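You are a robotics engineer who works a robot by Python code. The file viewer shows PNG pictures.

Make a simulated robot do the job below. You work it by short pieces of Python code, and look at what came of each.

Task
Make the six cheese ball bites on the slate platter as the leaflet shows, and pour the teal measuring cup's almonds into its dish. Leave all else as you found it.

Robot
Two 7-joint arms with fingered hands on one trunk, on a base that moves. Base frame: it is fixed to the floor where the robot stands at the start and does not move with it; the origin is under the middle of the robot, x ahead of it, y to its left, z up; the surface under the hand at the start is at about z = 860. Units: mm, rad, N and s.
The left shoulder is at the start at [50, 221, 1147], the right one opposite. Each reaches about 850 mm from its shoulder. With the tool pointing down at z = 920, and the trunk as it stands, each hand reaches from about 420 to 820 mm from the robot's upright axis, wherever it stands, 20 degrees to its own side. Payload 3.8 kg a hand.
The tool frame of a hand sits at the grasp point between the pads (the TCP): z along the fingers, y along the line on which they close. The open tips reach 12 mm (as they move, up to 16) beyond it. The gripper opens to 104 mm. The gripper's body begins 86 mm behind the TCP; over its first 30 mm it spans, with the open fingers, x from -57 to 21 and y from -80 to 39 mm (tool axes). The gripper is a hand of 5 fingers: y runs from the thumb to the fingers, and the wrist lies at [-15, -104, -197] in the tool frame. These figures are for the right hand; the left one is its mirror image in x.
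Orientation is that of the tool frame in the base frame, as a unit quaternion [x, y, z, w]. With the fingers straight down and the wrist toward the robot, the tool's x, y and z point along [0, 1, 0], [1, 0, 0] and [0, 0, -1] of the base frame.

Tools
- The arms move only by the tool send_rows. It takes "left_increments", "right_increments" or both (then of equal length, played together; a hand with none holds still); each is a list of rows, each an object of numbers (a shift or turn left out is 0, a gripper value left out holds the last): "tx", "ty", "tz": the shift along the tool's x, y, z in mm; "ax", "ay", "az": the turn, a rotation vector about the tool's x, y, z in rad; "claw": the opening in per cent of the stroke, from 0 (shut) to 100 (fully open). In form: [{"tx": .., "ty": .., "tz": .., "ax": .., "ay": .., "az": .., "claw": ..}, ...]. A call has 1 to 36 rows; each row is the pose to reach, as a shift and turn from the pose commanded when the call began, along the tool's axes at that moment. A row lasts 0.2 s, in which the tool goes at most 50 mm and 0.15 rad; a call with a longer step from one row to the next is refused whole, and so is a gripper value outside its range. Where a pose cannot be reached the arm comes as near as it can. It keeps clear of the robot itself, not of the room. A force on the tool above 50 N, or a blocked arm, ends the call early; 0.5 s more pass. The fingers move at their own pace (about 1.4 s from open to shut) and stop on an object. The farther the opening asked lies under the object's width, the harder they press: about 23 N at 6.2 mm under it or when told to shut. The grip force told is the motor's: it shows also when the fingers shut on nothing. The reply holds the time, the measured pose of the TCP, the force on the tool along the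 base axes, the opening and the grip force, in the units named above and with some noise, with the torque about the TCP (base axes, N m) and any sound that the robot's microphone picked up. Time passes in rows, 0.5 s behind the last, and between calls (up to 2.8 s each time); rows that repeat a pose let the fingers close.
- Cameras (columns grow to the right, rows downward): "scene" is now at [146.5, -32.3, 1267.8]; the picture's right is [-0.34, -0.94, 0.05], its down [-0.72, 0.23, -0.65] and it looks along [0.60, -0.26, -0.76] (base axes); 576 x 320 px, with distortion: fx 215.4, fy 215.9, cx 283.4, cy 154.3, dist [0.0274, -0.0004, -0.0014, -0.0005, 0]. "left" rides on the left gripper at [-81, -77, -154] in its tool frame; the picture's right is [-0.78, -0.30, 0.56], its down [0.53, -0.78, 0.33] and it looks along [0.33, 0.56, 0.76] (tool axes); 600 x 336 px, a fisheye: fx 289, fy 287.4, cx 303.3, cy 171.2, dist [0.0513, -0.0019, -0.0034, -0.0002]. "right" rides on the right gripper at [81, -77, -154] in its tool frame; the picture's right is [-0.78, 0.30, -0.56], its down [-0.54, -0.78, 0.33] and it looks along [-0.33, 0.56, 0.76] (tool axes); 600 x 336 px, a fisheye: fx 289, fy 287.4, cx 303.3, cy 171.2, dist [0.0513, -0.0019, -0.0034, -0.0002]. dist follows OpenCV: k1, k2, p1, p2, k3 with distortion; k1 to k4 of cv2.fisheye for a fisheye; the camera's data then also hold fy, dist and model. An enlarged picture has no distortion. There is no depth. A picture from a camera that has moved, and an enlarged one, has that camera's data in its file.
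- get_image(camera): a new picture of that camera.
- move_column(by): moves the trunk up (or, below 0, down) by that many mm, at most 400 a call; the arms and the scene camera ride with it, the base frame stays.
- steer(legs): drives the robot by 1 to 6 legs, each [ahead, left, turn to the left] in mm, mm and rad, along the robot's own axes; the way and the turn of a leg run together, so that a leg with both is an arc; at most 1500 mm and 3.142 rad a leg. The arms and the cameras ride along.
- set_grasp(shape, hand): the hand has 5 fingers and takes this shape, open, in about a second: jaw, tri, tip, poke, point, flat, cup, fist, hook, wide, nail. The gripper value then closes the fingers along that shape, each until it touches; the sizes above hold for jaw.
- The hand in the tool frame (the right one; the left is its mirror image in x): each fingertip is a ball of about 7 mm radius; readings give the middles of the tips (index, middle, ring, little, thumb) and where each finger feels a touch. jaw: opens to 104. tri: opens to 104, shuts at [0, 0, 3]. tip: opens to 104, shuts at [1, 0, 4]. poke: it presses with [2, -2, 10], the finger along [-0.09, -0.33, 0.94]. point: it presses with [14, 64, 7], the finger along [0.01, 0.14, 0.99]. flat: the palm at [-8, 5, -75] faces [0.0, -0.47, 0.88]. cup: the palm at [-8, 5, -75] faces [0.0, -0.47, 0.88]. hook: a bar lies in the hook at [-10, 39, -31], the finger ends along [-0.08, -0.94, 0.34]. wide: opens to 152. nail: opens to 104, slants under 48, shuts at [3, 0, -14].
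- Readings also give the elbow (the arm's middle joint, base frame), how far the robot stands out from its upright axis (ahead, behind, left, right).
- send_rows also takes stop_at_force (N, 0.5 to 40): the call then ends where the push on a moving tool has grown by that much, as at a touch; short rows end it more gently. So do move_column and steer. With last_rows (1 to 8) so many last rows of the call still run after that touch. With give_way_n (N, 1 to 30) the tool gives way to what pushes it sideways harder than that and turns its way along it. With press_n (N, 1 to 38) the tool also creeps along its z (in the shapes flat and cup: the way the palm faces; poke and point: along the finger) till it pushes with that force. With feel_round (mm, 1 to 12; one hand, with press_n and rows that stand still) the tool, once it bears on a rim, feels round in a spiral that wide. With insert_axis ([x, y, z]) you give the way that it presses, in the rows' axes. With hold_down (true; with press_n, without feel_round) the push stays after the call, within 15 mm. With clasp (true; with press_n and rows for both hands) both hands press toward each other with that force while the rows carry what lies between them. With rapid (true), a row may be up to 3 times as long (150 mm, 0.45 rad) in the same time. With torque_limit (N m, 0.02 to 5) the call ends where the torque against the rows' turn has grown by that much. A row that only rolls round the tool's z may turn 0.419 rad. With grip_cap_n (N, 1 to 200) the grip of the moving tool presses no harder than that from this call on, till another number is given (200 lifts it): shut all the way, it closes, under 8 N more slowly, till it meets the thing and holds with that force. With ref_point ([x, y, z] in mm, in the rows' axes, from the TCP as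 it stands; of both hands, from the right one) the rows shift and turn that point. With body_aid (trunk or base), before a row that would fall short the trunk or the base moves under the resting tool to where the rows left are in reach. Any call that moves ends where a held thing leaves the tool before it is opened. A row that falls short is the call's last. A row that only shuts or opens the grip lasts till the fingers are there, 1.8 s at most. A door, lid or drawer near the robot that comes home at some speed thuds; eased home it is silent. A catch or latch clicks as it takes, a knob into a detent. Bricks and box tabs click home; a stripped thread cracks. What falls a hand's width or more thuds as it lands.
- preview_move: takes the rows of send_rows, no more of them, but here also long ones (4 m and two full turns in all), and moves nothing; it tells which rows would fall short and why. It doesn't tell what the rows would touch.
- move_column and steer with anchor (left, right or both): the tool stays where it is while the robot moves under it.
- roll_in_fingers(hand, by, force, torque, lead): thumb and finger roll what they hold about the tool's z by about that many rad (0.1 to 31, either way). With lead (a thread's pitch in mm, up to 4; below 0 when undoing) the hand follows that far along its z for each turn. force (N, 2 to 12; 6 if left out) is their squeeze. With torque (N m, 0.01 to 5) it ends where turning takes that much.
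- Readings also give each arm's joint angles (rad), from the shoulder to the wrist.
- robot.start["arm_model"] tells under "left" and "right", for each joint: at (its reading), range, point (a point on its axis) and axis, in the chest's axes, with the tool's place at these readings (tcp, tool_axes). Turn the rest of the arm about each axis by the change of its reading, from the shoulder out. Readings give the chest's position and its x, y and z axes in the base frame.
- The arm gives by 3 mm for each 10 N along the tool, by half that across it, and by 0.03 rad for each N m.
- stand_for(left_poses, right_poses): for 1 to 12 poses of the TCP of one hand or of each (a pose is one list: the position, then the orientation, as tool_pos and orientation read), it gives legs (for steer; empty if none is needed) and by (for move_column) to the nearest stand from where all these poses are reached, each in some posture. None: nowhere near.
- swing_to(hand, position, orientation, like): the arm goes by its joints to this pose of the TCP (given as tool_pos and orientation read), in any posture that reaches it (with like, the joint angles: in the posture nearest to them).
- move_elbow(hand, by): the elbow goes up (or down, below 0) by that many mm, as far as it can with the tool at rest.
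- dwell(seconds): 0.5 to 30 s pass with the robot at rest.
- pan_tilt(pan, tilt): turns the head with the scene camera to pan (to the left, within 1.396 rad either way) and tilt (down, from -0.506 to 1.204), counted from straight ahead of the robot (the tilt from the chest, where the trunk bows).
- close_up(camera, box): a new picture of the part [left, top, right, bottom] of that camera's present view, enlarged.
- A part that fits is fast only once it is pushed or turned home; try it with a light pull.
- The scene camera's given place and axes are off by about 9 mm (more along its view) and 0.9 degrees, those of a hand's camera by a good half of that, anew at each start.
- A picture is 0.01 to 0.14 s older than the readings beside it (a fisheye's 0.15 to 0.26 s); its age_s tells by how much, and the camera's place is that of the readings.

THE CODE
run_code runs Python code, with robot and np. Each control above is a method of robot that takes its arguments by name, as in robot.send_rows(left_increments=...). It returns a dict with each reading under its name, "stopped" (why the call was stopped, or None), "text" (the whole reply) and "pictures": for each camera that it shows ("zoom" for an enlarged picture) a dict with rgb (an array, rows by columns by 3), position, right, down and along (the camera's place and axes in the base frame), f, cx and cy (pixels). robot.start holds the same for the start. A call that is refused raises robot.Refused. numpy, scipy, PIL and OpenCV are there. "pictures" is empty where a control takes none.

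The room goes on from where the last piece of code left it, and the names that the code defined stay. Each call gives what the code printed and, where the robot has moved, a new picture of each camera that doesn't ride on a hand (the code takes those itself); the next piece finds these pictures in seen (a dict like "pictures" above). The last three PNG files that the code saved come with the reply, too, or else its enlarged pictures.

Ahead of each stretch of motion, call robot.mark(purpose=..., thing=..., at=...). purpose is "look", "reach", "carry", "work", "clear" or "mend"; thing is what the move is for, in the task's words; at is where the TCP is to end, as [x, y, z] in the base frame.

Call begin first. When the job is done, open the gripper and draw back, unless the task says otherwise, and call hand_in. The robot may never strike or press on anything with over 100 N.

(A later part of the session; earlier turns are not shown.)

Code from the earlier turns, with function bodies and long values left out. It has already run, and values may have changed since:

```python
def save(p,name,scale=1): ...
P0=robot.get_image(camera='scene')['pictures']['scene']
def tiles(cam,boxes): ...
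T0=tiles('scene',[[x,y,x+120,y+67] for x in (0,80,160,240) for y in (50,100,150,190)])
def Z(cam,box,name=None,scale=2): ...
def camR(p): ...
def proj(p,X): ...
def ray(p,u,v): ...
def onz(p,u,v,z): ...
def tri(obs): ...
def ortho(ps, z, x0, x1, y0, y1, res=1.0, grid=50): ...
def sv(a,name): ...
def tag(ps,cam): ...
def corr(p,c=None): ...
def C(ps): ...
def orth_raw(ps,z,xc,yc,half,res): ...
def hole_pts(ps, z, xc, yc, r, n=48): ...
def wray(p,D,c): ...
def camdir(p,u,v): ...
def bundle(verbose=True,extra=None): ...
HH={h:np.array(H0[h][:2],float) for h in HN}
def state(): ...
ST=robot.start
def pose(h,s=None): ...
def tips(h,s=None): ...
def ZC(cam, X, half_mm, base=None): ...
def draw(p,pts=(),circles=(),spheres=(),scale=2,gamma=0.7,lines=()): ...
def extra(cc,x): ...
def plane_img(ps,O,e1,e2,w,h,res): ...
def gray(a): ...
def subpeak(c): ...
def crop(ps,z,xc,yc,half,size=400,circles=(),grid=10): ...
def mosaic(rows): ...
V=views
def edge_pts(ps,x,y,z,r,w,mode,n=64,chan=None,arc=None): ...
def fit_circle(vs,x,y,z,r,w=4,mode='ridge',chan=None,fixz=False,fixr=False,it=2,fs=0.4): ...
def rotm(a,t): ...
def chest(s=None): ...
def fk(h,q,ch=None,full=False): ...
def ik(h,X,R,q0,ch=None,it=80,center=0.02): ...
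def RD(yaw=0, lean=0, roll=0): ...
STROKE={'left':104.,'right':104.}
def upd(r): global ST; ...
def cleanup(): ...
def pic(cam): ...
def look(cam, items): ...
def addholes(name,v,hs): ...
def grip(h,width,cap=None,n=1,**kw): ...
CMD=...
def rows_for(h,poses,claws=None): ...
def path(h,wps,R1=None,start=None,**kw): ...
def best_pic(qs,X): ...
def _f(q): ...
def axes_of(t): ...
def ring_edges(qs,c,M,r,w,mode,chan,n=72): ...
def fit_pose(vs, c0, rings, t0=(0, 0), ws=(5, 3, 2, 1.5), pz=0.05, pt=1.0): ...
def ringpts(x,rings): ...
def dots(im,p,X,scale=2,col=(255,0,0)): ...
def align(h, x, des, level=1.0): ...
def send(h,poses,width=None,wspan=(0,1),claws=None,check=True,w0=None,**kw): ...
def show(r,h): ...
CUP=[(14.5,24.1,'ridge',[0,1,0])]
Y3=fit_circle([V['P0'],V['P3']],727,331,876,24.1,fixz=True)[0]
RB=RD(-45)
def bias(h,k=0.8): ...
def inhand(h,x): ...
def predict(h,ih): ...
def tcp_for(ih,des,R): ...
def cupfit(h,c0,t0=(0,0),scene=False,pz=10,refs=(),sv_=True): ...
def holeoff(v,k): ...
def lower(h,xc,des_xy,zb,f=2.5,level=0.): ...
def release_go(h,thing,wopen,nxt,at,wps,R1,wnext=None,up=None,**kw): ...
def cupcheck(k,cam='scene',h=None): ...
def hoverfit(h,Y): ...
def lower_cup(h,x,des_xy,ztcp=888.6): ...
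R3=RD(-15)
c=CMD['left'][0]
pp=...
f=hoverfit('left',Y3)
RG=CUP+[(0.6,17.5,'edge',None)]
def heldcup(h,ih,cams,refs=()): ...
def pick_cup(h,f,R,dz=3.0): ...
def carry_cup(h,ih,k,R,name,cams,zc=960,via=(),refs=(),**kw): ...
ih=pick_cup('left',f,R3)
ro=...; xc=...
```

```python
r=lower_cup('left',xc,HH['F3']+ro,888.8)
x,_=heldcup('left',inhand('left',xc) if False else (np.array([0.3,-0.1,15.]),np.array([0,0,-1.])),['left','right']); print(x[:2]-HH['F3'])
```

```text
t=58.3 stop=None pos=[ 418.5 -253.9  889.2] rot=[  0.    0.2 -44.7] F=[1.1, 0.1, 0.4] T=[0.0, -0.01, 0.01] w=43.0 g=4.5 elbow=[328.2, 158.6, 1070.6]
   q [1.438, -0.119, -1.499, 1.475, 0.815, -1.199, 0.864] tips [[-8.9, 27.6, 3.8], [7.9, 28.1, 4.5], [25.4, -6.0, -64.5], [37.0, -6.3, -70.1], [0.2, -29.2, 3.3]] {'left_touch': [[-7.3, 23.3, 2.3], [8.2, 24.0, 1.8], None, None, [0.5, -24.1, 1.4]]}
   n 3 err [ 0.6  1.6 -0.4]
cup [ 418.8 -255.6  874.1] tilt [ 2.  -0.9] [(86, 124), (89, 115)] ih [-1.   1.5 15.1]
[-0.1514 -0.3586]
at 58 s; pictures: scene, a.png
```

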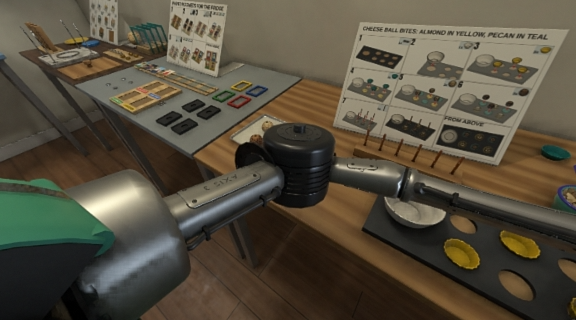

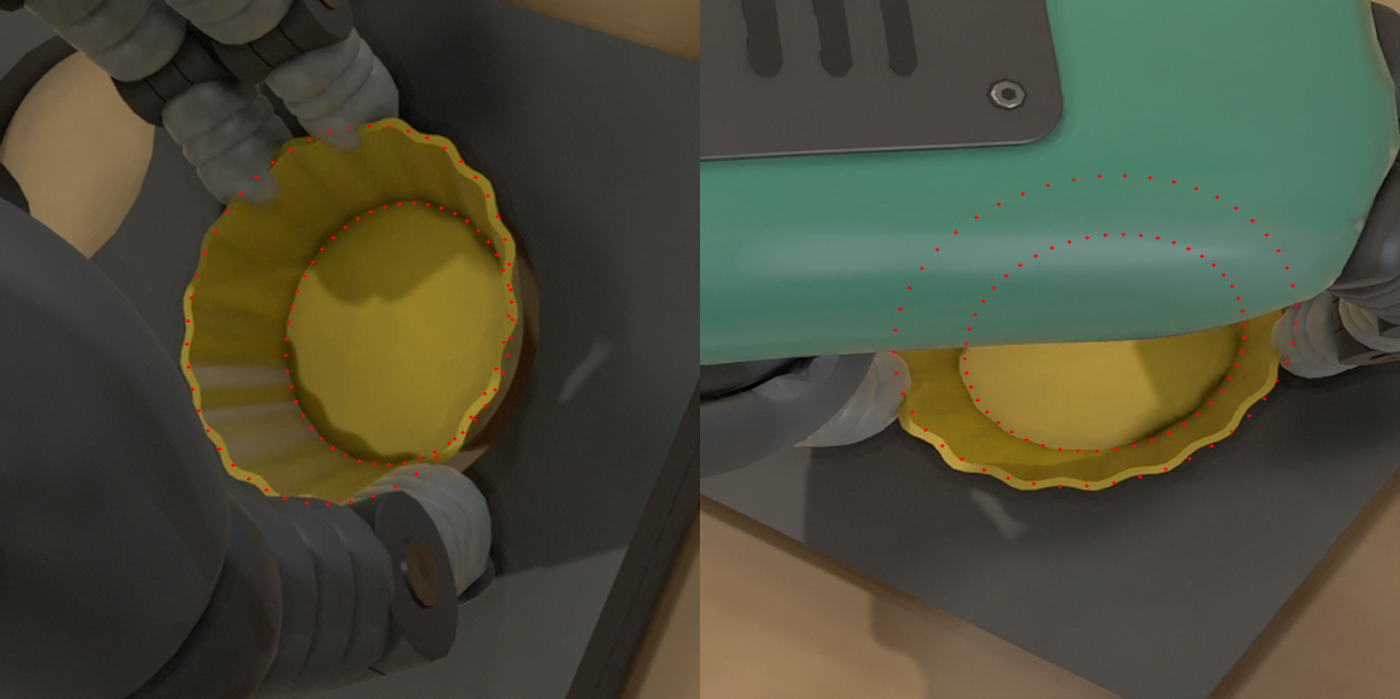

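```python
robot.mark(purpose='clear',thing='yellow cup',at=[419,-255,950])
r=grip('left',58)
sv(np.hstack([cupcheck('F3','left')]),'b.png')
LF=pic('left'); save(LF,'l0.png',2)
T1c=np.array([410,255.3,875.7,24.1])
robot.mark(purpose='reach',thing='teal cup',at=[410,255,878])
c=CMD['left'][0]
r=send('left',path('left',[(c[0],c[1],955),(T1c[0],T1c[1],955),(T1c[0],T1c[1],900)],RB,blend=45,v=48),width=64,wspan=(0.3,0.9),w0=58)
f=hoverfit('left',T1c)
```

```text
t=59.9 stop=None pos=[ 418.9 -254.   889.1] rot=[  0.    0.2 -44.7] F=[0.5, 0.5, 0.4] T=[0.0, 0.02, -0.02] w=57.1 g=0.0 elbow=[328.2, 158.6, 1070.6]
   q [1.438, -0.119, -1.499, 1.473, 0.815, -1.197, 0.864] tips [[-8.9, 35.4, 3.9], [9.0, 35.2, 3.8], [24.7, -8.1, -55.4], [35.1, -7.9, -63.5], [0.4, -36.9, 2.7]] {'left_mean force': [-0.16, -0.18, 0.07]}
check F3 [ 1.5 -1.1  0.4] [ 0.6 -0.4] [(59, 72), (41, 63)]
t=63.3 stop=None pos=[409.4 257.3 899.2] rot=[ -0.1   0.1 -44.7] F=[-0.1, -0.4, -1.1] T=[0.01, 0.01, -0.03] w=62.2 g=0.1 elbow=[70.1, 514.3, 1144.7]
   q [1.323, 1.604, -1.354, 2.244, 1.59, -0.792, -0.188] tips [[-9.1, 37.5, 3.9], [7.9, 39.0, 4.2], [24.7, -8.1, -55.4], [36.3, -8.0, -62.0], [-0.5, -39.3, 2.7]] {}
   n 15 err [-0.6  2.  -0.8]
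seen (array([409.23, 254.4 , 875.01,  24.13]), 49, 62) (array([409.15, 254.38, 875.13,  24.09]), 50, 62)
at 63 s; pictures: scene, b.png, l0.png, h.png
```

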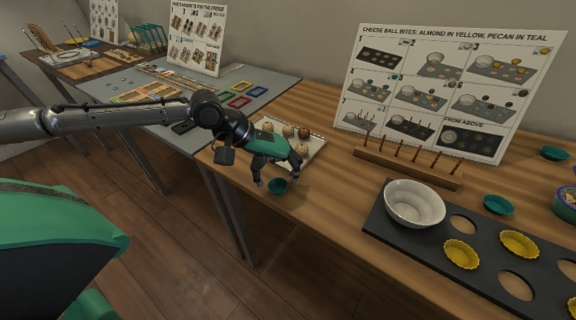

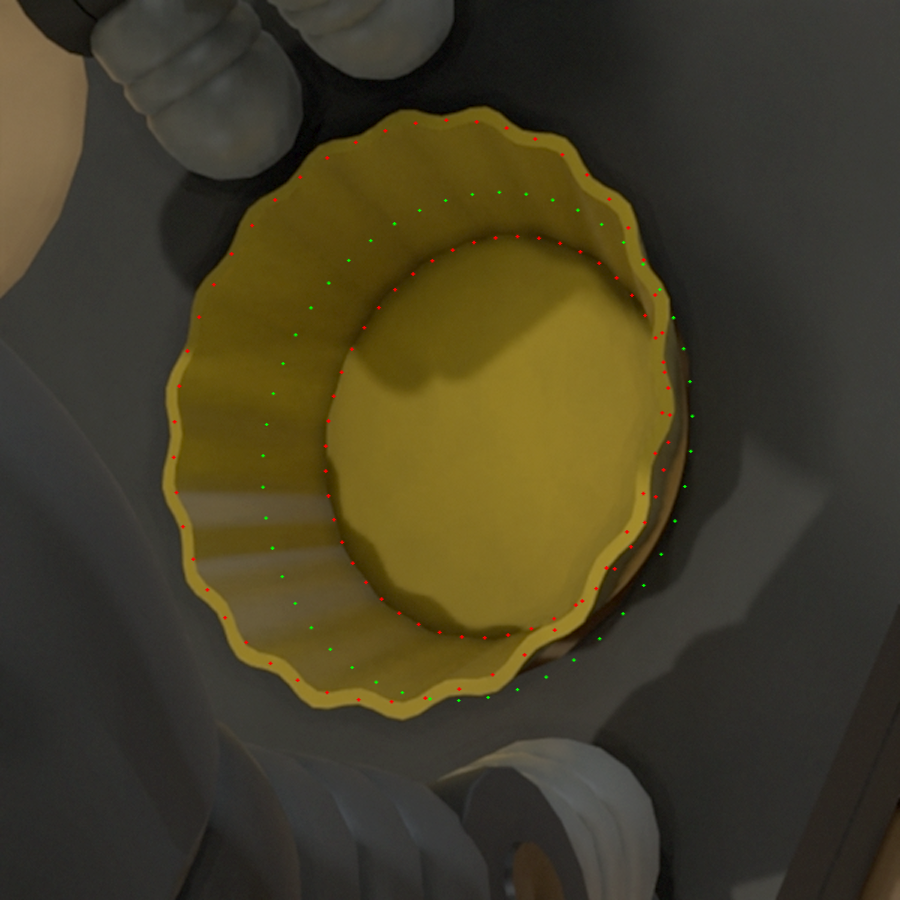

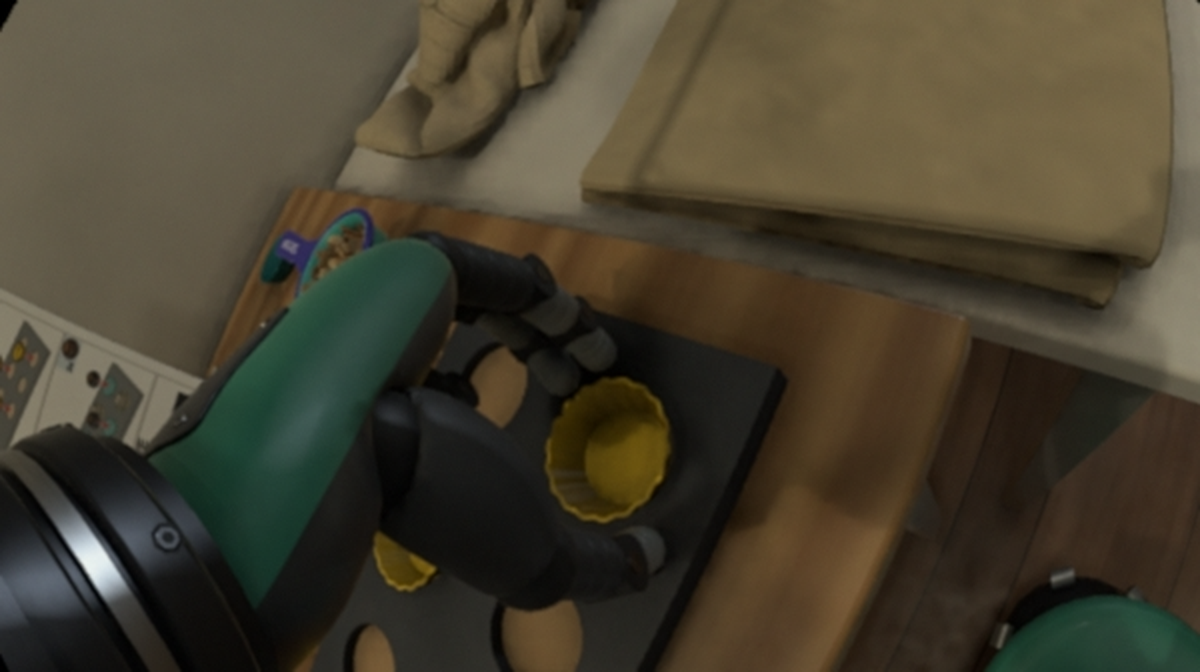

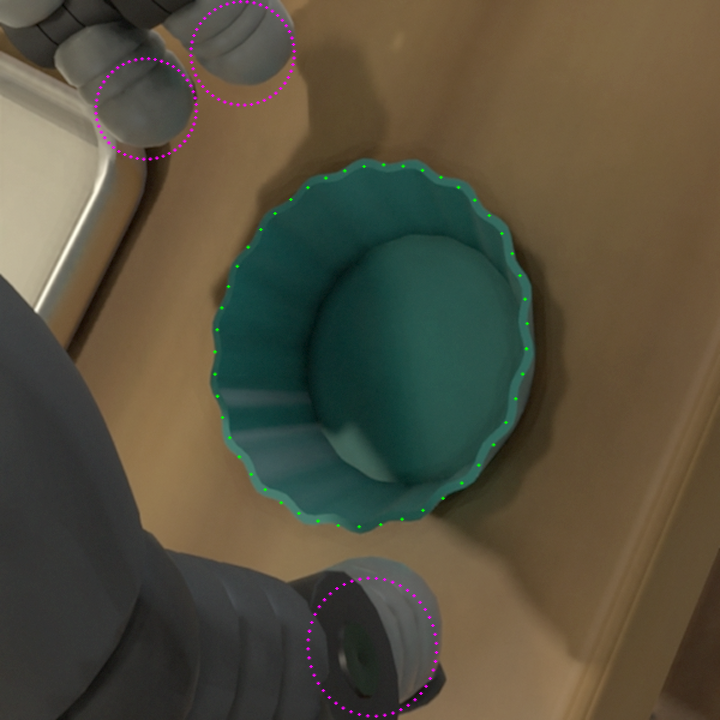

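```python
ih=pick_cup('left',f,RB,dz=3.0)
ih=(np.array([0,0,ih[0][2]]),ih[1])
RB1=RD(-27)
xc,ro=carry_cup('left',ih,'B1',RB1,'teal cup',['left','right'],zc=960,refs=('B3','F2'),rspan=(0.2,0.8))
```

```text
t=64.4 stop=None pos=[408.3 254.5 877.2] rot=[ -0.1   0.1 -44.7] F=[0.4, -1.2, -0.9] T=[0.02, 0.01, 0.05] w=62.2 g=0.1 elbow=[75.7, 512.0, 1143.1]
   q [1.283, 1.583, -1.382, 2.234, 1.532, -0.74, -0.173] tips [[-9.1, 37.5, 3.9], [7.9, 39.0, 4.2], [24.7, -8.1, -55.4], [36.3, -8.0, -62.0], [-0.5, -39.3, 2.7]] {}
   n 4 err [-0.9  1.  -1.4]
t=65.6 stop=None pos=[408.3 254.6 877.4] rot=[  0.    0.2 -44.7] F=[0.3, 0.2, -0.6] T=[-0.02, 0.0, 0.02] w=43.9 g=5.4 elbow=[75.7, 512.0, 1143.1]
   q [1.283, 1.585, -1.382, 2.234, 1.532, -0.74, -0.173] tips [[-9.6, 27.1, 4.2], [9.2, 28.5, 3.9], [25.2, -6.9, -60.8], [35.9, -6.9, -67.3], [0.1, -29.0, 3.0]] {'left_mean force': [0.2, 0.27, -0.07], 'left_touch': [[-6.5, 23.5, 2.8], [6.9, 24.4, 0.9], None, None, [-0.6, -23.3, 0.1]]}
cup [411.  253.4 864.3] tilt [-0.5 -0.4] [(47, 59), (53, 65)] ih [ 1.1  2.8 13.1]
t=68.9 stop=None pos=[ 508.3 -113.7  896.5] rot=[  0.    0.2 -27.1] F=[-0.2, 0.5, 0.4] T=[-0.01, 0.0, 0.0] w=40.2 g=5.1 elbow=[337.6, 265.3, 1095.4]
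   q [1.525, 0.251, -1.524, 1.653, 0.853, -1.215, 1.019] tips [[-8.8, 27.1, 3.7], [9.1, 27.9, 4.9], [24.5, -5.4, -63.4], [36.4, -6.0, -68.2], [0.1, -29.0, 3.0]] {'left_touch': [[-5.3, 23.4, 1.1], [7.5, 24.4, 1.8], None, None, [0.4, -23.2, -0.7]]}
   n 13 err [ 1.8  0.5 -0.6]
 ref B3 [ 1.2 -1. ] 48 48
 ref F2 [ 0.9 -0.5] 45 48
 ref B3 [-0.1 -0.1] 38 48
 ref F2 [ 0.  -0.2] 40 48
cup [ 507.7 -114.5  884.5] tilt [-2.3  1. ] [(79, 119), (80, 118)] ih [-0.9 -0.2 12. ]
off [ 1.2 -0.2] refs [ 0.4497 -0.3763]
at 69 s; pictures: scene, a.png
```

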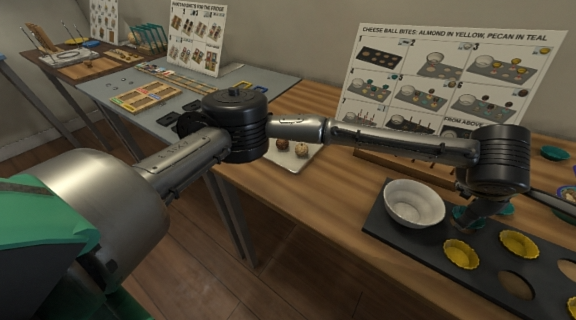

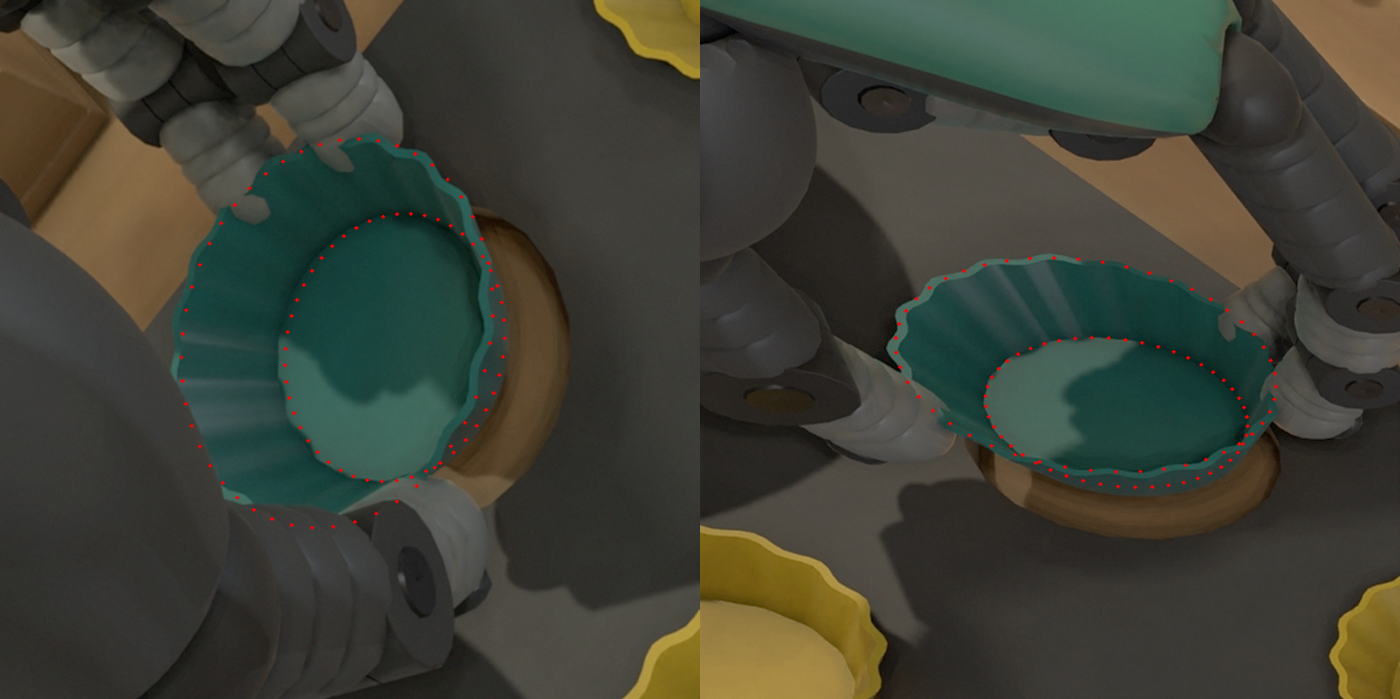

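```python
r=lower_cup('left',xc,HH['B1']+ro,888.6)
robot.mark(purpose='clear',thing='teal cup',at=[506,-114,930])
r=grip('left',57)
sv(np.hstack([cupcheck('B1','left'),cupcheck('B1','right')]),'b.png')
```

```text
t=70.0 stop=None pos=[ 505.8 -114.1  888.6] rot=[  0.    0.2 -27.1] F=[0.0, -0.5, 0.8] T=[0.0, -0.01, 0.0] w=40.2 g=5.2 elbow=[335.8, 264.5, 1091.8]
   q [1.511, 0.251, -1.532, 1.651, 0.838, -1.204, 1.026] tips [[-8.8, 27.1, 3.7], [9.1, 27.9, 4.9], [24.5, -5.4, -63.4], [36.4, -6.0, -68.2], [0.1, -29.0, 3.0]] {'left_touch': [[-6.0, 23.8, 0.8], [7.2, 24.4, 1.6], None, None, [0.2, -23.1, 0.0]]}
   n 3 err [ 0.1  0.3 -0.6]
t=71.6 stop=None pos=[ 505.9 -114.3  888.3] rot=[  0.    0.2 -27.1] F=[0.0, -0.4, 1.0] T=[0.01, -0.02, 0.02] w=57.6 g=0.0 elbow=[336.5, 264.2, 1090.5]
   q [1.511, 0.25, -1.532, 1.651, 0.836, -1.204, 1.026] tips [[-9.1, 36.3, 4.3], [9.7, 35.6, 5.2], [24.9, -6.6, -57.6], [37.5, -7.8, -63.9], [1.3, -36.7, 2.5]] {'left_mean force': [-0.16, 0.01, -0.12]}
check B1 [2.9 1.  0.3] [ 0.2 -0.6] [(57, 71), (39, 67)]
check B1 [1.2 1.3 0.1] [-0.1 -0.1] [(66, 72), (39, 62)]
at 72 s; pictures: scene, b.png
```

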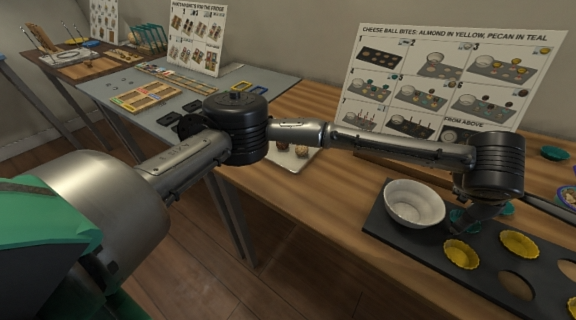

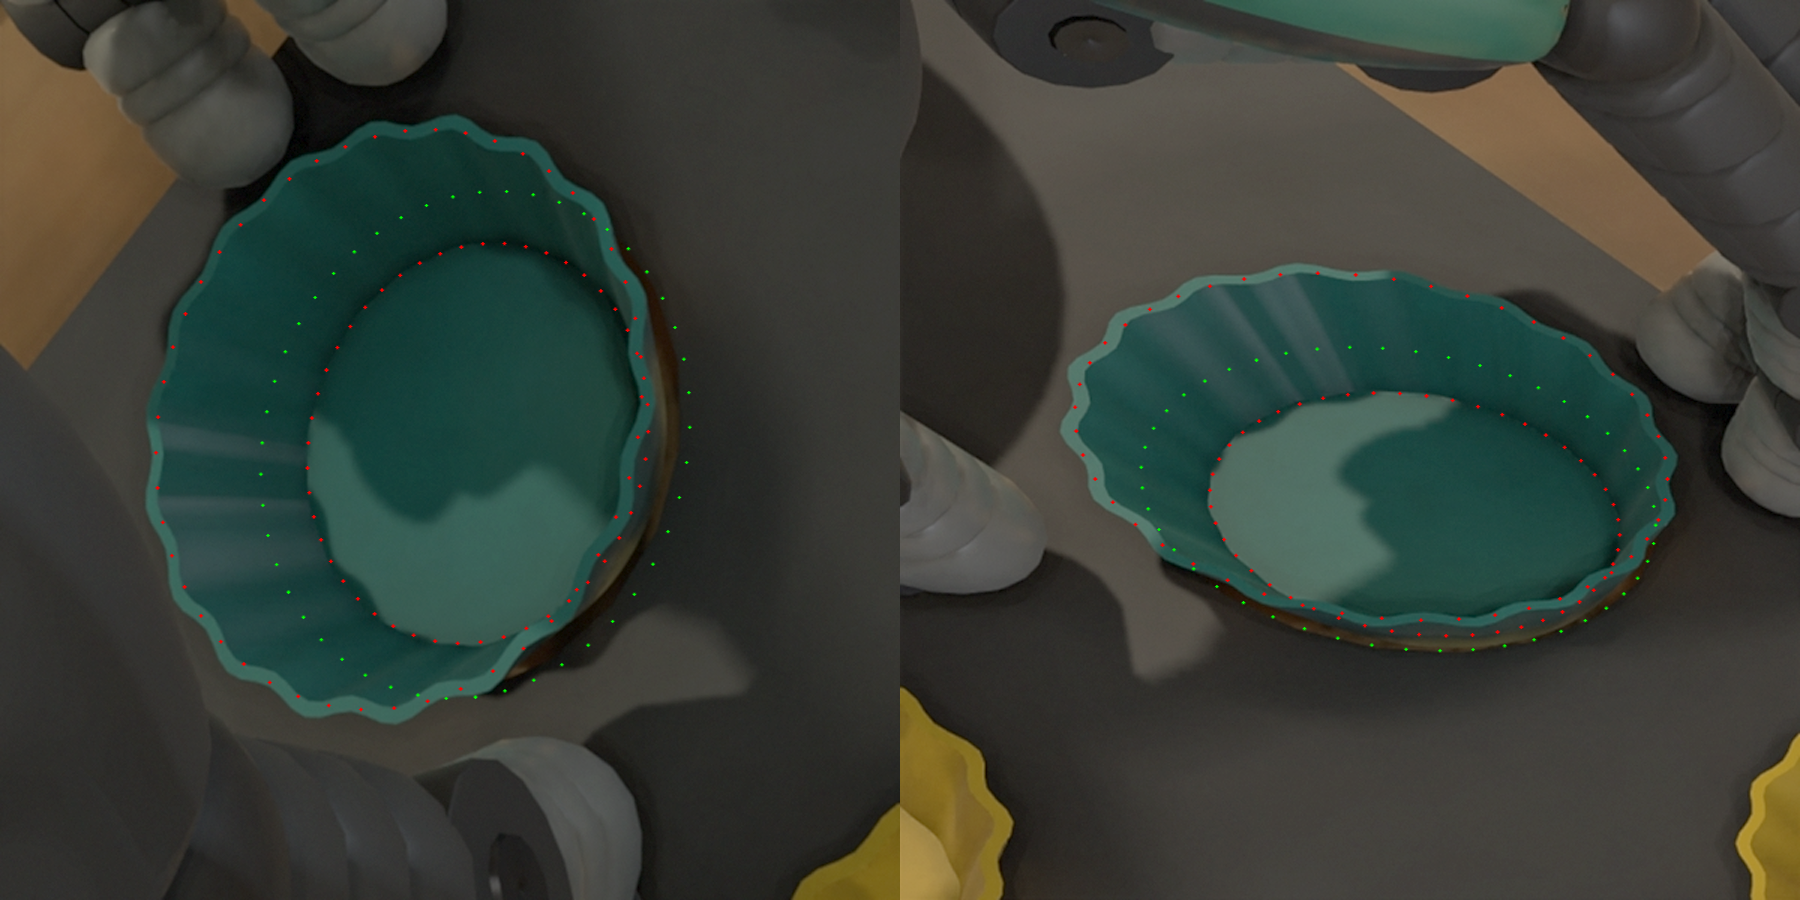

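```python
T2c=np.array([592,-172.3,875.7,24.1]); R2=RD(-57)
robot.mark(purpose='reach',thing='teal cup',at=[592,-172,878])
c=CMD['left'][0]
r=send('left',path('left',[(c[0],c[1],925),(T2c[0],T2c[1],925),(T2c[0],T2c[1],900)],R2,blend=25,v=35,rspan=(0.15,0.85)),width=64,wspan=(0.3,0.9),w0=57)
f=hoverfit('left',T2c)
ih=pick_cup('left',f,R2,dz=3.0)
ih=(np.array([0,0,ih[0][2]]),ih[1])
xc,ro=carry_cup('left',ih,'F2',RB,'teal cup',['left','right'],zc=925,refs=('B3',),rspan=(0.2,0.8),blend=25,v=35)
```

```text
t=73.6 stop=None pos=[ 590.8 -170.9  900.4] rot=[  0.2   0.2 -57. ] F=[0.4, 0.9, -1.0] T=[-0.02, -0.02, 0.02] w=64.5 g=0.0 elbow=[338.7, 177.1, 1099.7]
   q [1.536, -0.047, -1.429, 0.932, 1.361, -0.941, -0.035] tips [[-8.5, 38.3, 4.3], [8.8, 38.2, 3.5], [24.9, -7.5, -56.5], [35.6, -7.9, -62.0], [-0.1, -40.0, 3.0]] {}
   n 8 err [-1.2  1.4  0.4]
seen (array([ 591.68, -173.94,  874.54,   24.13]), 64, 64) (array([ 591.53, -173.9 ,  874.78,   24.09]), 64, 64)
t=75.1 stop=None pos=[ 593.1 -173.5  877. ] rot=[  0.1  -0.1 -56.9] F=[0.0, 0.1, 0.1] T=[-0.04, -0.03, -0.04] w=64.5 g=0.1 elbow=[337.2, 175.2, 1097.5]
   q [1.534, -0.063, -1.508, 0.895, 1.412, -0.871, -0.044] tips [[-8.5, 38.3, 4.3], [8.8, 38.2, 3.5], [24.9, -7.5, -56.5], [35.6, -7.9, -62.0], [-0.1, -40.0, 3.0]] {}
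   n 5 err [ 1.1  0.8 -0.5]
t=76.4 stop=None pos=[ 593.1 -173.3  877.2] rot=[  0.1  -0.1 -56.9] F=[-0.2, -0.1, -0.1] T=[-0.01, -0.02, -0.02] w=41.0 g=5.3 elbow=[337.2, 175.2, 1097.5]
   q [1.534, -0.063, -1.508, 0.897, 1.41, -0.871, -0.044] tips [[-8.8, 26.4, 4.0], [9.4, 25.7, 4.1], [25.0, -6.9, -60.9], [35.3, -6.8, -65.9], [0.6, -30.7, 2.8]] {'left_mean force': [0.22, 0.03, 0.13], 'left_touch': [[-5.2, 20.8, 1.7], [7.4, 21.9, 1.2], None, None, [0.4, -24.9, -0.1]]}
cup [ 592.2 -173.3  862. ] tilt [ 0.1 -0.2] [(43, 61), (50, 62)] ih [-0.7 -0.5 15.2]
t=78.9 stop=None pos=[ 425.8 -180.9  898.4] rot=[ -0.2   0.  -44.9] F=[0.8, -0.1, -0.3] T=[0.02, 0.0, -0.03] w=40.8 g=5.0 elbow=[341.9, 229.8, 1128.5]
   q [1.649, 0.134, -1.66, 1.73, 0.972, -1.07, 0.974] tips [[-8.8, 26.4, 4.0], [9.4, 25.7, 4.1], [25.4, -5.0, -63.4], [36.0, -5.5, -69.4], [-0.1, -30.4, 3.2]] {'left_touch': [[-5.7, 22.0, 0.8], [8.4, 21.5, 1.5], None, None, [0.1, -24.7, 0.1]]}
   n 9 err [ 0.8  0.7 -0.8]
 ref B3 [ 1.2 -1.4] 43 48
 ref B3 [0.  0.1] 38 48
cup [ 424.5 -180.5  887.2] tilt [-2.3  0.7] [(95, 115), (90, 122)] ih [-0.6 -1.3 11.2]
off [-0.5  1.2] refs [ 0.6216 -0.674 ]
at 79 s; pictures: scene, h.png, a.png
```

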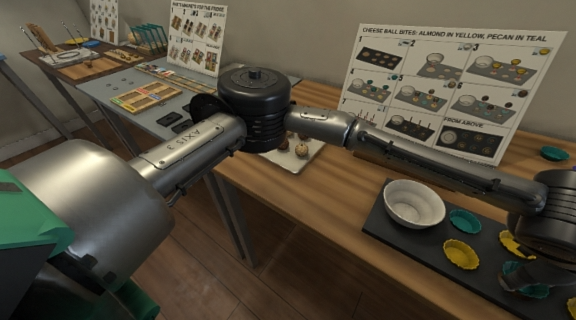

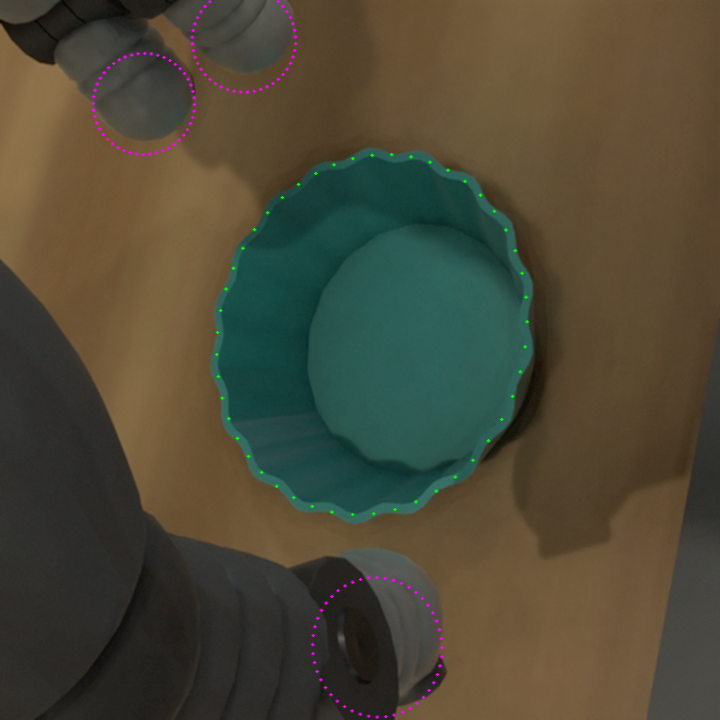

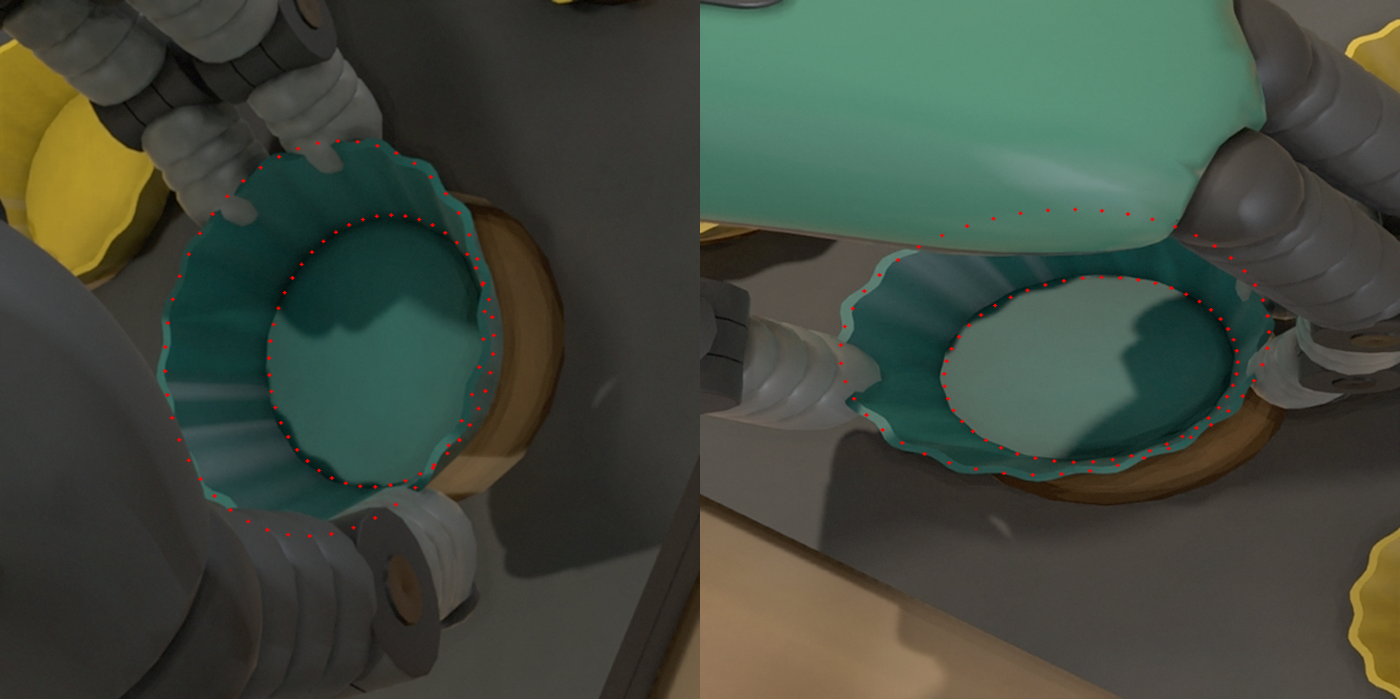

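```python
r=lower_cup('left',xc,HH['F2']+[0.3,-0.3],888.8)
robot.mark(purpose='clear',thing='teal cup',at=[425,-182,950])
r=grip('left',57)
sv(np.hstack([cupcheck('F2','left'),cupcheck('F2','right')]),'b.png')
LF2=pic('left'); RF=pic('right')
sv(ortho(C([P0]),0,-100,900,-700,500,1.2,grid=100),'o0.png')
sv(ortho(C([V['L1'][0]]),0,-100,900,-700,500,1.2,grid=100),'o1.png')
```

```text
t=79.8 stop=None pos=[ 425.  -182.5  889.8] rot=[ -0.2   0.  -45.1] F=[0.6, -0.2, 0.3] T=[0.04, 0.0, 0.01] w=40.8 g=5.2 elbow=[343.9, 226.2, 1123.8]
   q [1.634, 0.126, -1.672, 1.716, 0.953, -1.058, 0.979] tips [[-8.8, 26.4, 4.0], [9.4, 25.7, 4.1], [25.4, -5.0, -63.4], [36.0, -5.5, -69.4], [-0.1, -30.4, 3.2]] {'left_touch': [[-6.4, 20.9, 0.9], [8.5, 21.9, 1.8], None, None, [0.5, -25.3, -0.1]]}
   n 3 err [-0.8  0.6  0.2]
t=81.4 stop=None pos=[ 425.  -182.5  890. ] rot=[ -0.2   0.  -45.1] F=[0.4, 0.2, -0.4] T=[0.01, 0.03, 0.01] w=57.5 g=0.1 elbow=[343.9, 226.2, 1123.8]
   q [1.634, 0.126, -1.672, 1.717, 0.953, -1.059, 0.979] tips [[-8.7, 34.7, 4.0], [9.3, 36.2, 4.4], [25.1, -5.7, -57.3], [37.6, -6.7, -62.8], [-0.1, -36.7, 2.5]] {'left_mean force': [0.13, -0.17, -0.07]}
check F2 [ 2.5 -1.7  0.4] [-1.2 -0.9] [(54, 69), (31, 62)]
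check F2 [ 1.1 -0.6  0.1] [-1.6 -0.3] [(52, 67), (57, 69)]
at 81 s; pictures: scene, b.png, o0.png, o1.png
```

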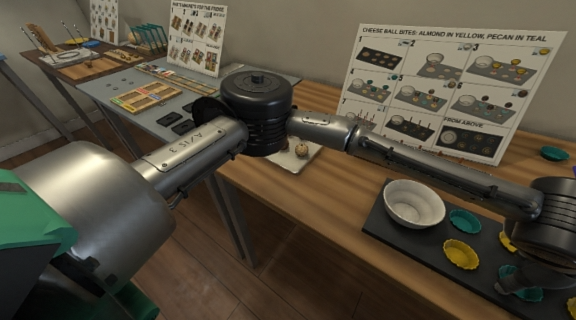

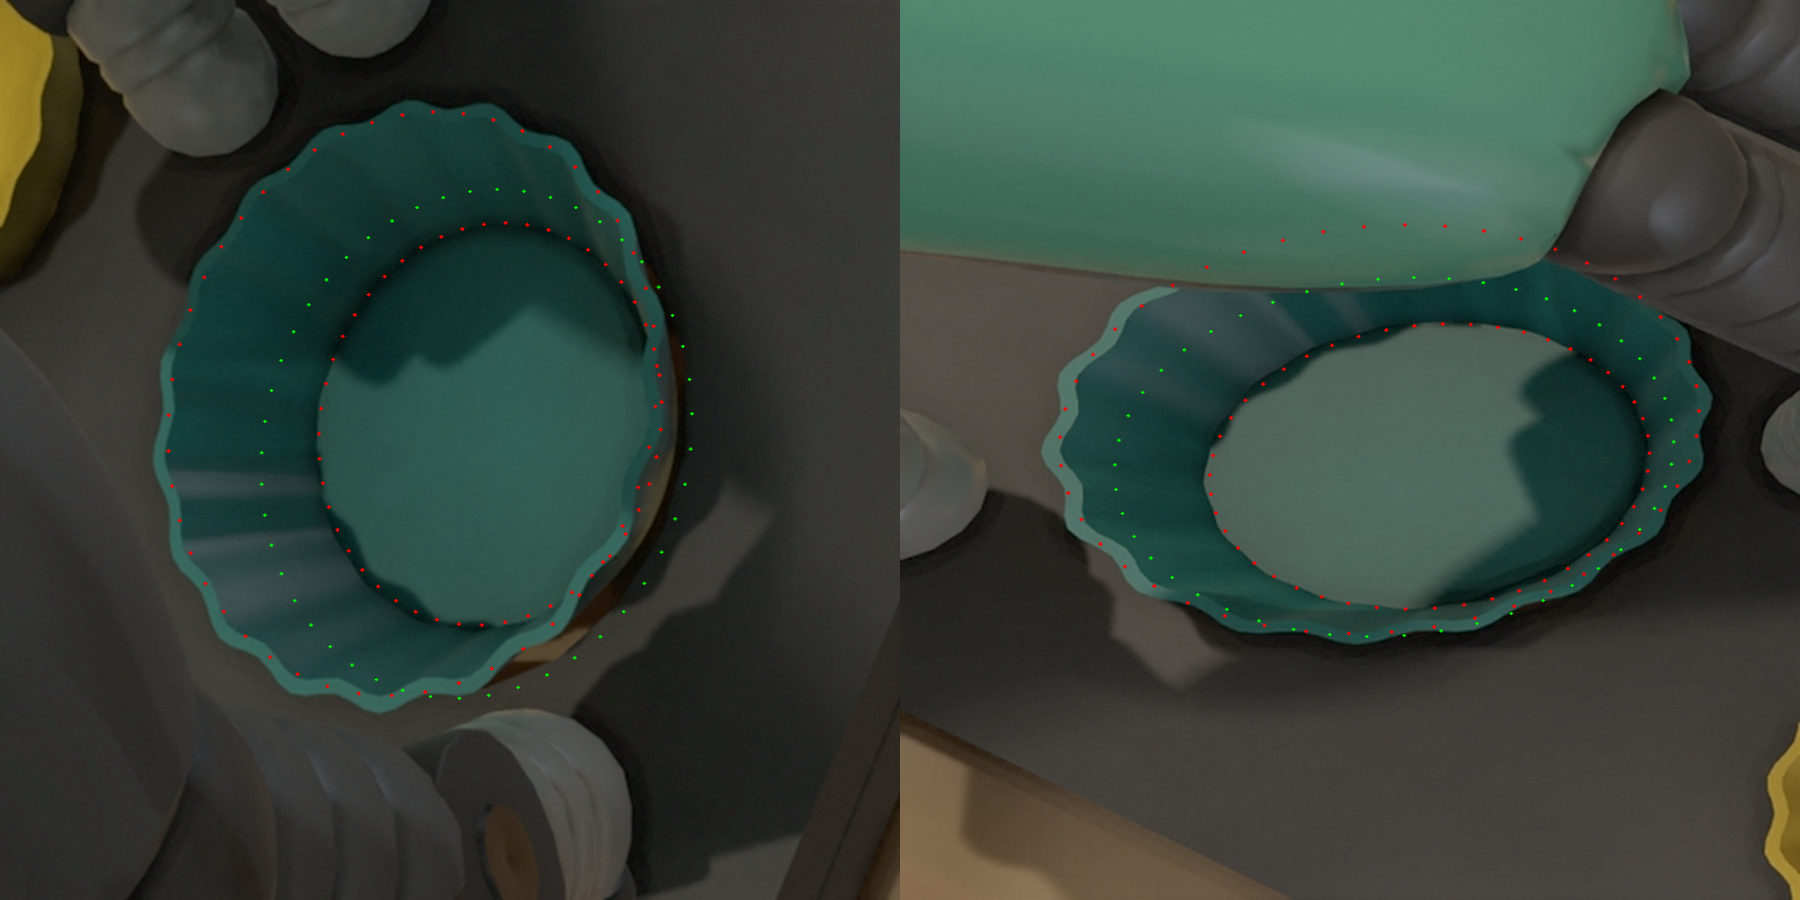

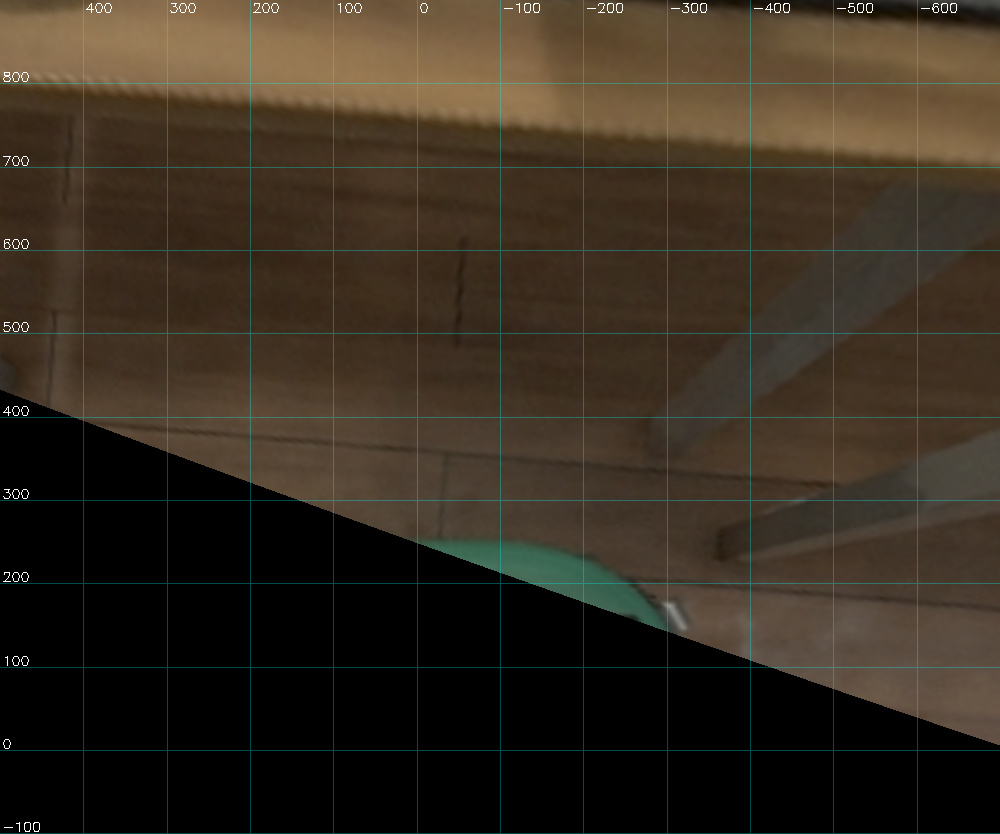

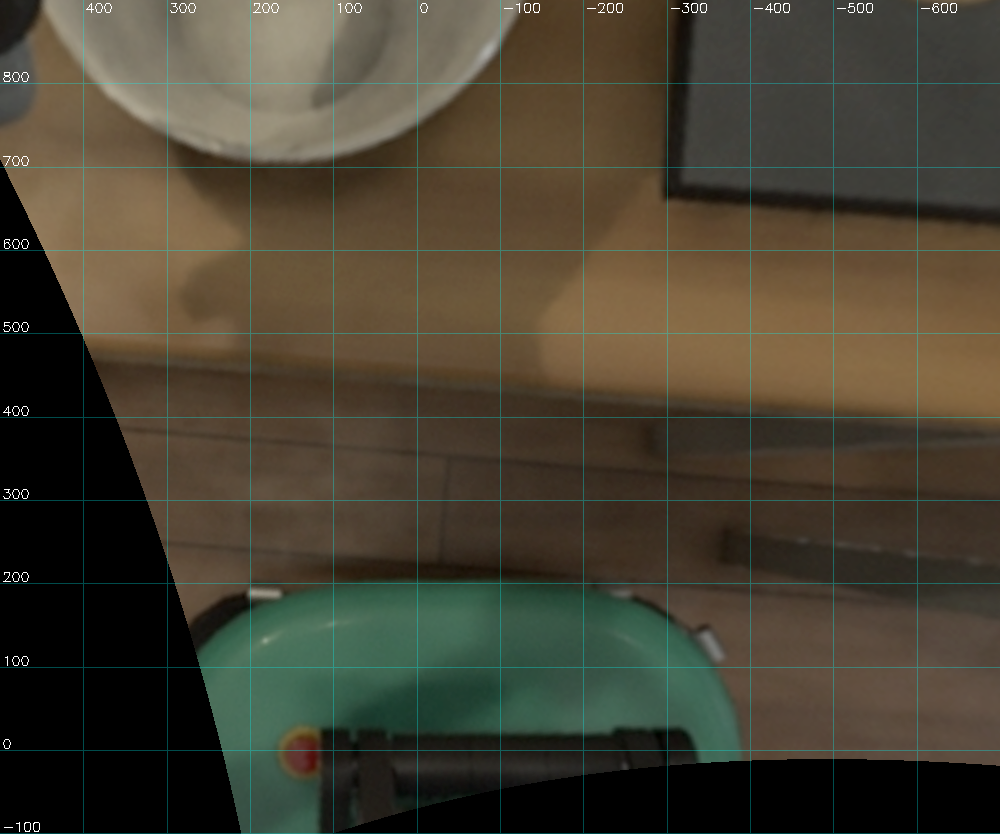

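```python
T3c=fit_circle([V['P0'],V['P1'],V['R0'],V['L0']],838,-296,875.7,24.1)[0]; print(T3c)
w=look('right',[((880,-330,860),110),((838,-296,870),40)]); V['R1']=w
sv(mosaic([[crop([w[0],w[1]],861,870,-300,90,600,grid=20),crop([P0]+T0,861,870,-300,90,600,grid=20)]]),'a.png'); cleanup()
cp,cR=chest(); print(cp)
q0=ST['right_joint angles']
for dx,dy in ((90,0),(105,0),(120,0),(120,-20),(135,0)):
    ch=(cp+[dx,dy,0],cR); s=''
    for yaw in (0,10,20,30):
        q,e,a,mg,P=ik('right',np.array([838,-296,877.]),RD(yaw),[1.2,0.6,-0.6,0.8,1,-1,0],ch); s+=f' yaw{yaw}: e={e:.1f} q4={q[3]:.2f} mg={mg:.2f}'
    print(dx,dy,s); s=''
    for yaw in (30,45,60):
        q,e,a,mg,P=ik('right',np.array([494.5,-261,888.]),RD(yaw),q0,ch); s+=f' B3 yaw{yaw}: e={e:.1f} mg={mg:.2f} {q.round(2)}'
    print('   ',s)
```

```text
[ 837.26 -296.21  876.42   24.09]
[   9.9    0.5 1153.1]
90 0  yaw0: e=0.0 q4=0.66 mg=0.63 yaw10: e=0.0 q4=0.55 mg=0.52 yaw20: e=0.1 q4=0.21 mg=0.17 yaw30: e=21.9 q4=0.43 mg=0.39
     B3 yaw30: e=0.0 mg=0.18 [ 0.55  1.69 -0.67  2.34  1.28 -0.69  0.3 ] B3 yaw45: e=0.0 mg=0.27 [ 0.64  1.64 -0.73  2.24  1.61 -0.71 -0.21] B3 yaw60: e=0.0 mg=0.37 [ 0.69  1.57 -0.74  2.14  1.83 -0.85 -0.63]
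105 0  yaw0: e=0.0 q4=0.83 mg=0.80 yaw10: e=0.0 q4=0.76 mg=0.72 yaw20: e=0.0 q4=0.62 mg=0.59 yaw30: e=0.0 q4=0.32 mg=0.29
     B3 yaw30: e=0.0 mg=0.13 [ 0.59  1.75 -0.74  2.39  1.28 -0.64  0.33] B3 yaw45: e=0.0 mg=0.22 [ 0.67  1.71 -0.79  2.3   1.62 -0.66 -0.21] B3 yaw60: e=0.0 mg=0.32 [ 0.74  1.63 -0.82  2.19  1.86 -0.8  -0.64]
120 0  yaw0: e=0.0 q4=0.97 mg=0.92 yaw10: e=0.0 q4=0.91 mg=0.87 yaw20: e=0.0 q4=0.80 mg=0.77 yaw30: e=0.0 q4=0.64 mg=0.61
     B3 yaw30: e=0.0 mg=0.08 [ 0.63  1.82 -0.8   2.44  1.26 -0.59  0.35] B3 yaw45: e=0.0 mg=0.17 [ 0.71  1.77 -0.85  2.34  1.64 -0.62 -0.22] B3 yaw60: e=0.0 mg=0.27 [ 0.78  1.69 -0.89  2.24  1.88 -0.76 -0.66]
120 -20  yaw0: e=0.0 q4=0.99 mg=0.90 yaw10: e=0.0 q4=0.94 mg=0.90 yaw20: e=0.0 q4=0.84 mg=0.81 yaw30: e=0.0 q4=0.70 mg=0.67
     B3 yaw30: e=0.0 mg=0.05 [ 0.58  1.75 -0.73  2.46  1.17 -0.66  0.45] B3 yaw45: e=0.0 mg=0.14 [ 0.66  1.72 -0.79  2.37  1.53 -0.65 -0.09] B3 yaw60: e=0.0 mg=0.24 [ 0.74  1.65 -0.83  2.27  1.79 -0.77 -0.55]
135 0  yaw0: e=0.0 q4=1.09 mg=0.89 yaw10: e=0.0 q4=1.03 mg=0.91 yaw20: e=0.0 q4=0.94 mg=0.90 yaw30: e=0.0 q4=0.82 mg=0.78
     B3 yaw30: e=0.0 mg=0.03 [ 0.65  1.88 -0.85  2.48  1.25 -0.55  0.38] B3 yaw45: e=0.0 mg=0.12 [ 0.75  1.83 -0.92  2.39  1.65 -0.58 -0.23] B3 yaw60: e=0.0 mg=0.22 [ 0.82  1.75 -0.95  2.29  1.9  -0.73 -0.67]
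at 81 s; pictures: a.png
```

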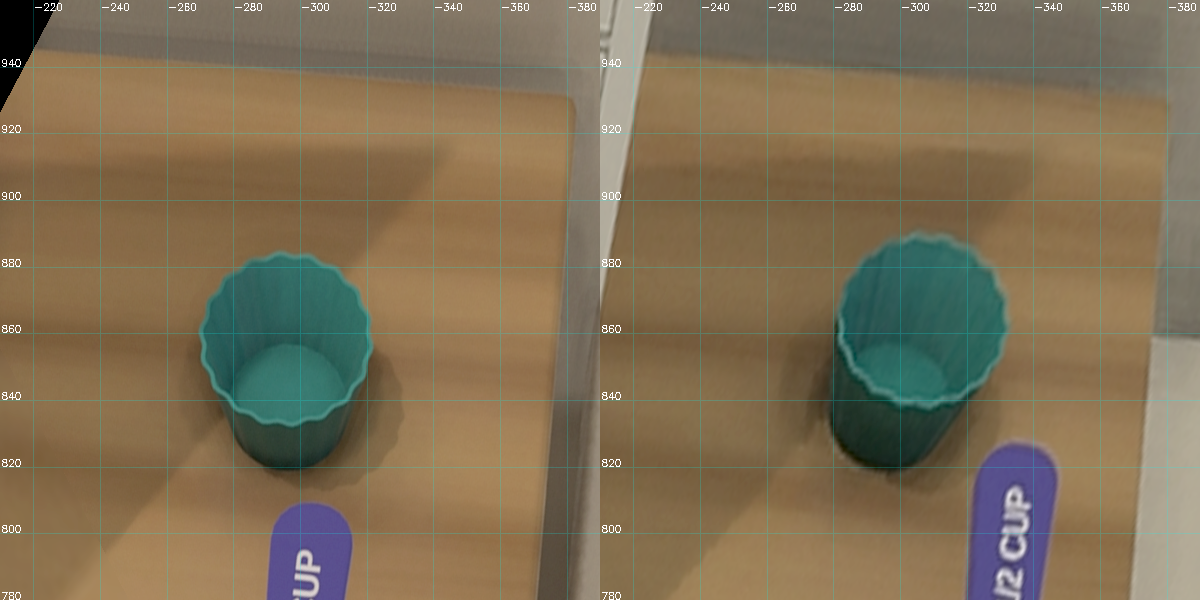

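```python
def send2(pl,pr,wl=None,wr=None,check=True,**kw):
    n=max(len(pl),len(pr)); P={'left':pl+[pl[-1]]*(n-len(pl)),'right':pr+[pr[-1]]*(n-len(pr))}; rows={}
    for h,w in (('left',wl),('right',wr)):
        cl=None
        if w is not None:
            f=np.clip((np.arange(1,n+1)/n-0.25)/0.6,0,1); cl=[None if x<=0 else 100*(w[0]+(w[1]-w[0])*x)/STROKE[h] for x in f]
        rows[h+'_increments']=rows_for(h,P[h],cl)
    pv=robot.preview_move(**rows)
    if check=='only': print(pv['text']); return
    if 'every row is in reach' not in pv['text']: raise RuntimeError(pv['text'])
    r=upd(robot.send_rows(**rows,**kw))
    for h in P:
        show(r,h); CMD[h]=(np.array(P[h][-1][0],float),P[h][-1][1]) if not r['stopped'] else pose(h)
    return r
# ball positions from the scene view (top holes)
sv(mosaic([[crop(V['P3'],899,570,335,100,800,grid=20),crop(V['P0'],899,570,335,100,800,grid=20)]]),'a.png')
c=CMD['left'][0]
pl=path('left',[(c[0],c[1],960),(547,263,960)],RB,blend=45,v=48)
RT=RD(10)
pr=path('right',[(737,-296,950)],RT,v=28)
send2(pl,pr,check='only'); print(len(pl),len(pr))
```

```text
every row is in reach
left fingertips at the last pose, as now bent (base frame): [[565.0, 233.0, 956.0], [578.0, 245.0, 956.0], [560.0, 286.0, 1017.0], [568.0, 295.0, 1023.0], [520.0, 290.0, 957.0]]
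right fingertips at the last pose, as now bent (base frame): [[793.0, -280.0, 947.0], [797.0, -296.0, 946.0], [800.0, -313.0, 950.0], [801.0, -328.0, 969.0], [679.0, -306.0, 948.0]]
13 14
at 81 s; pictures: scene, a.png
```

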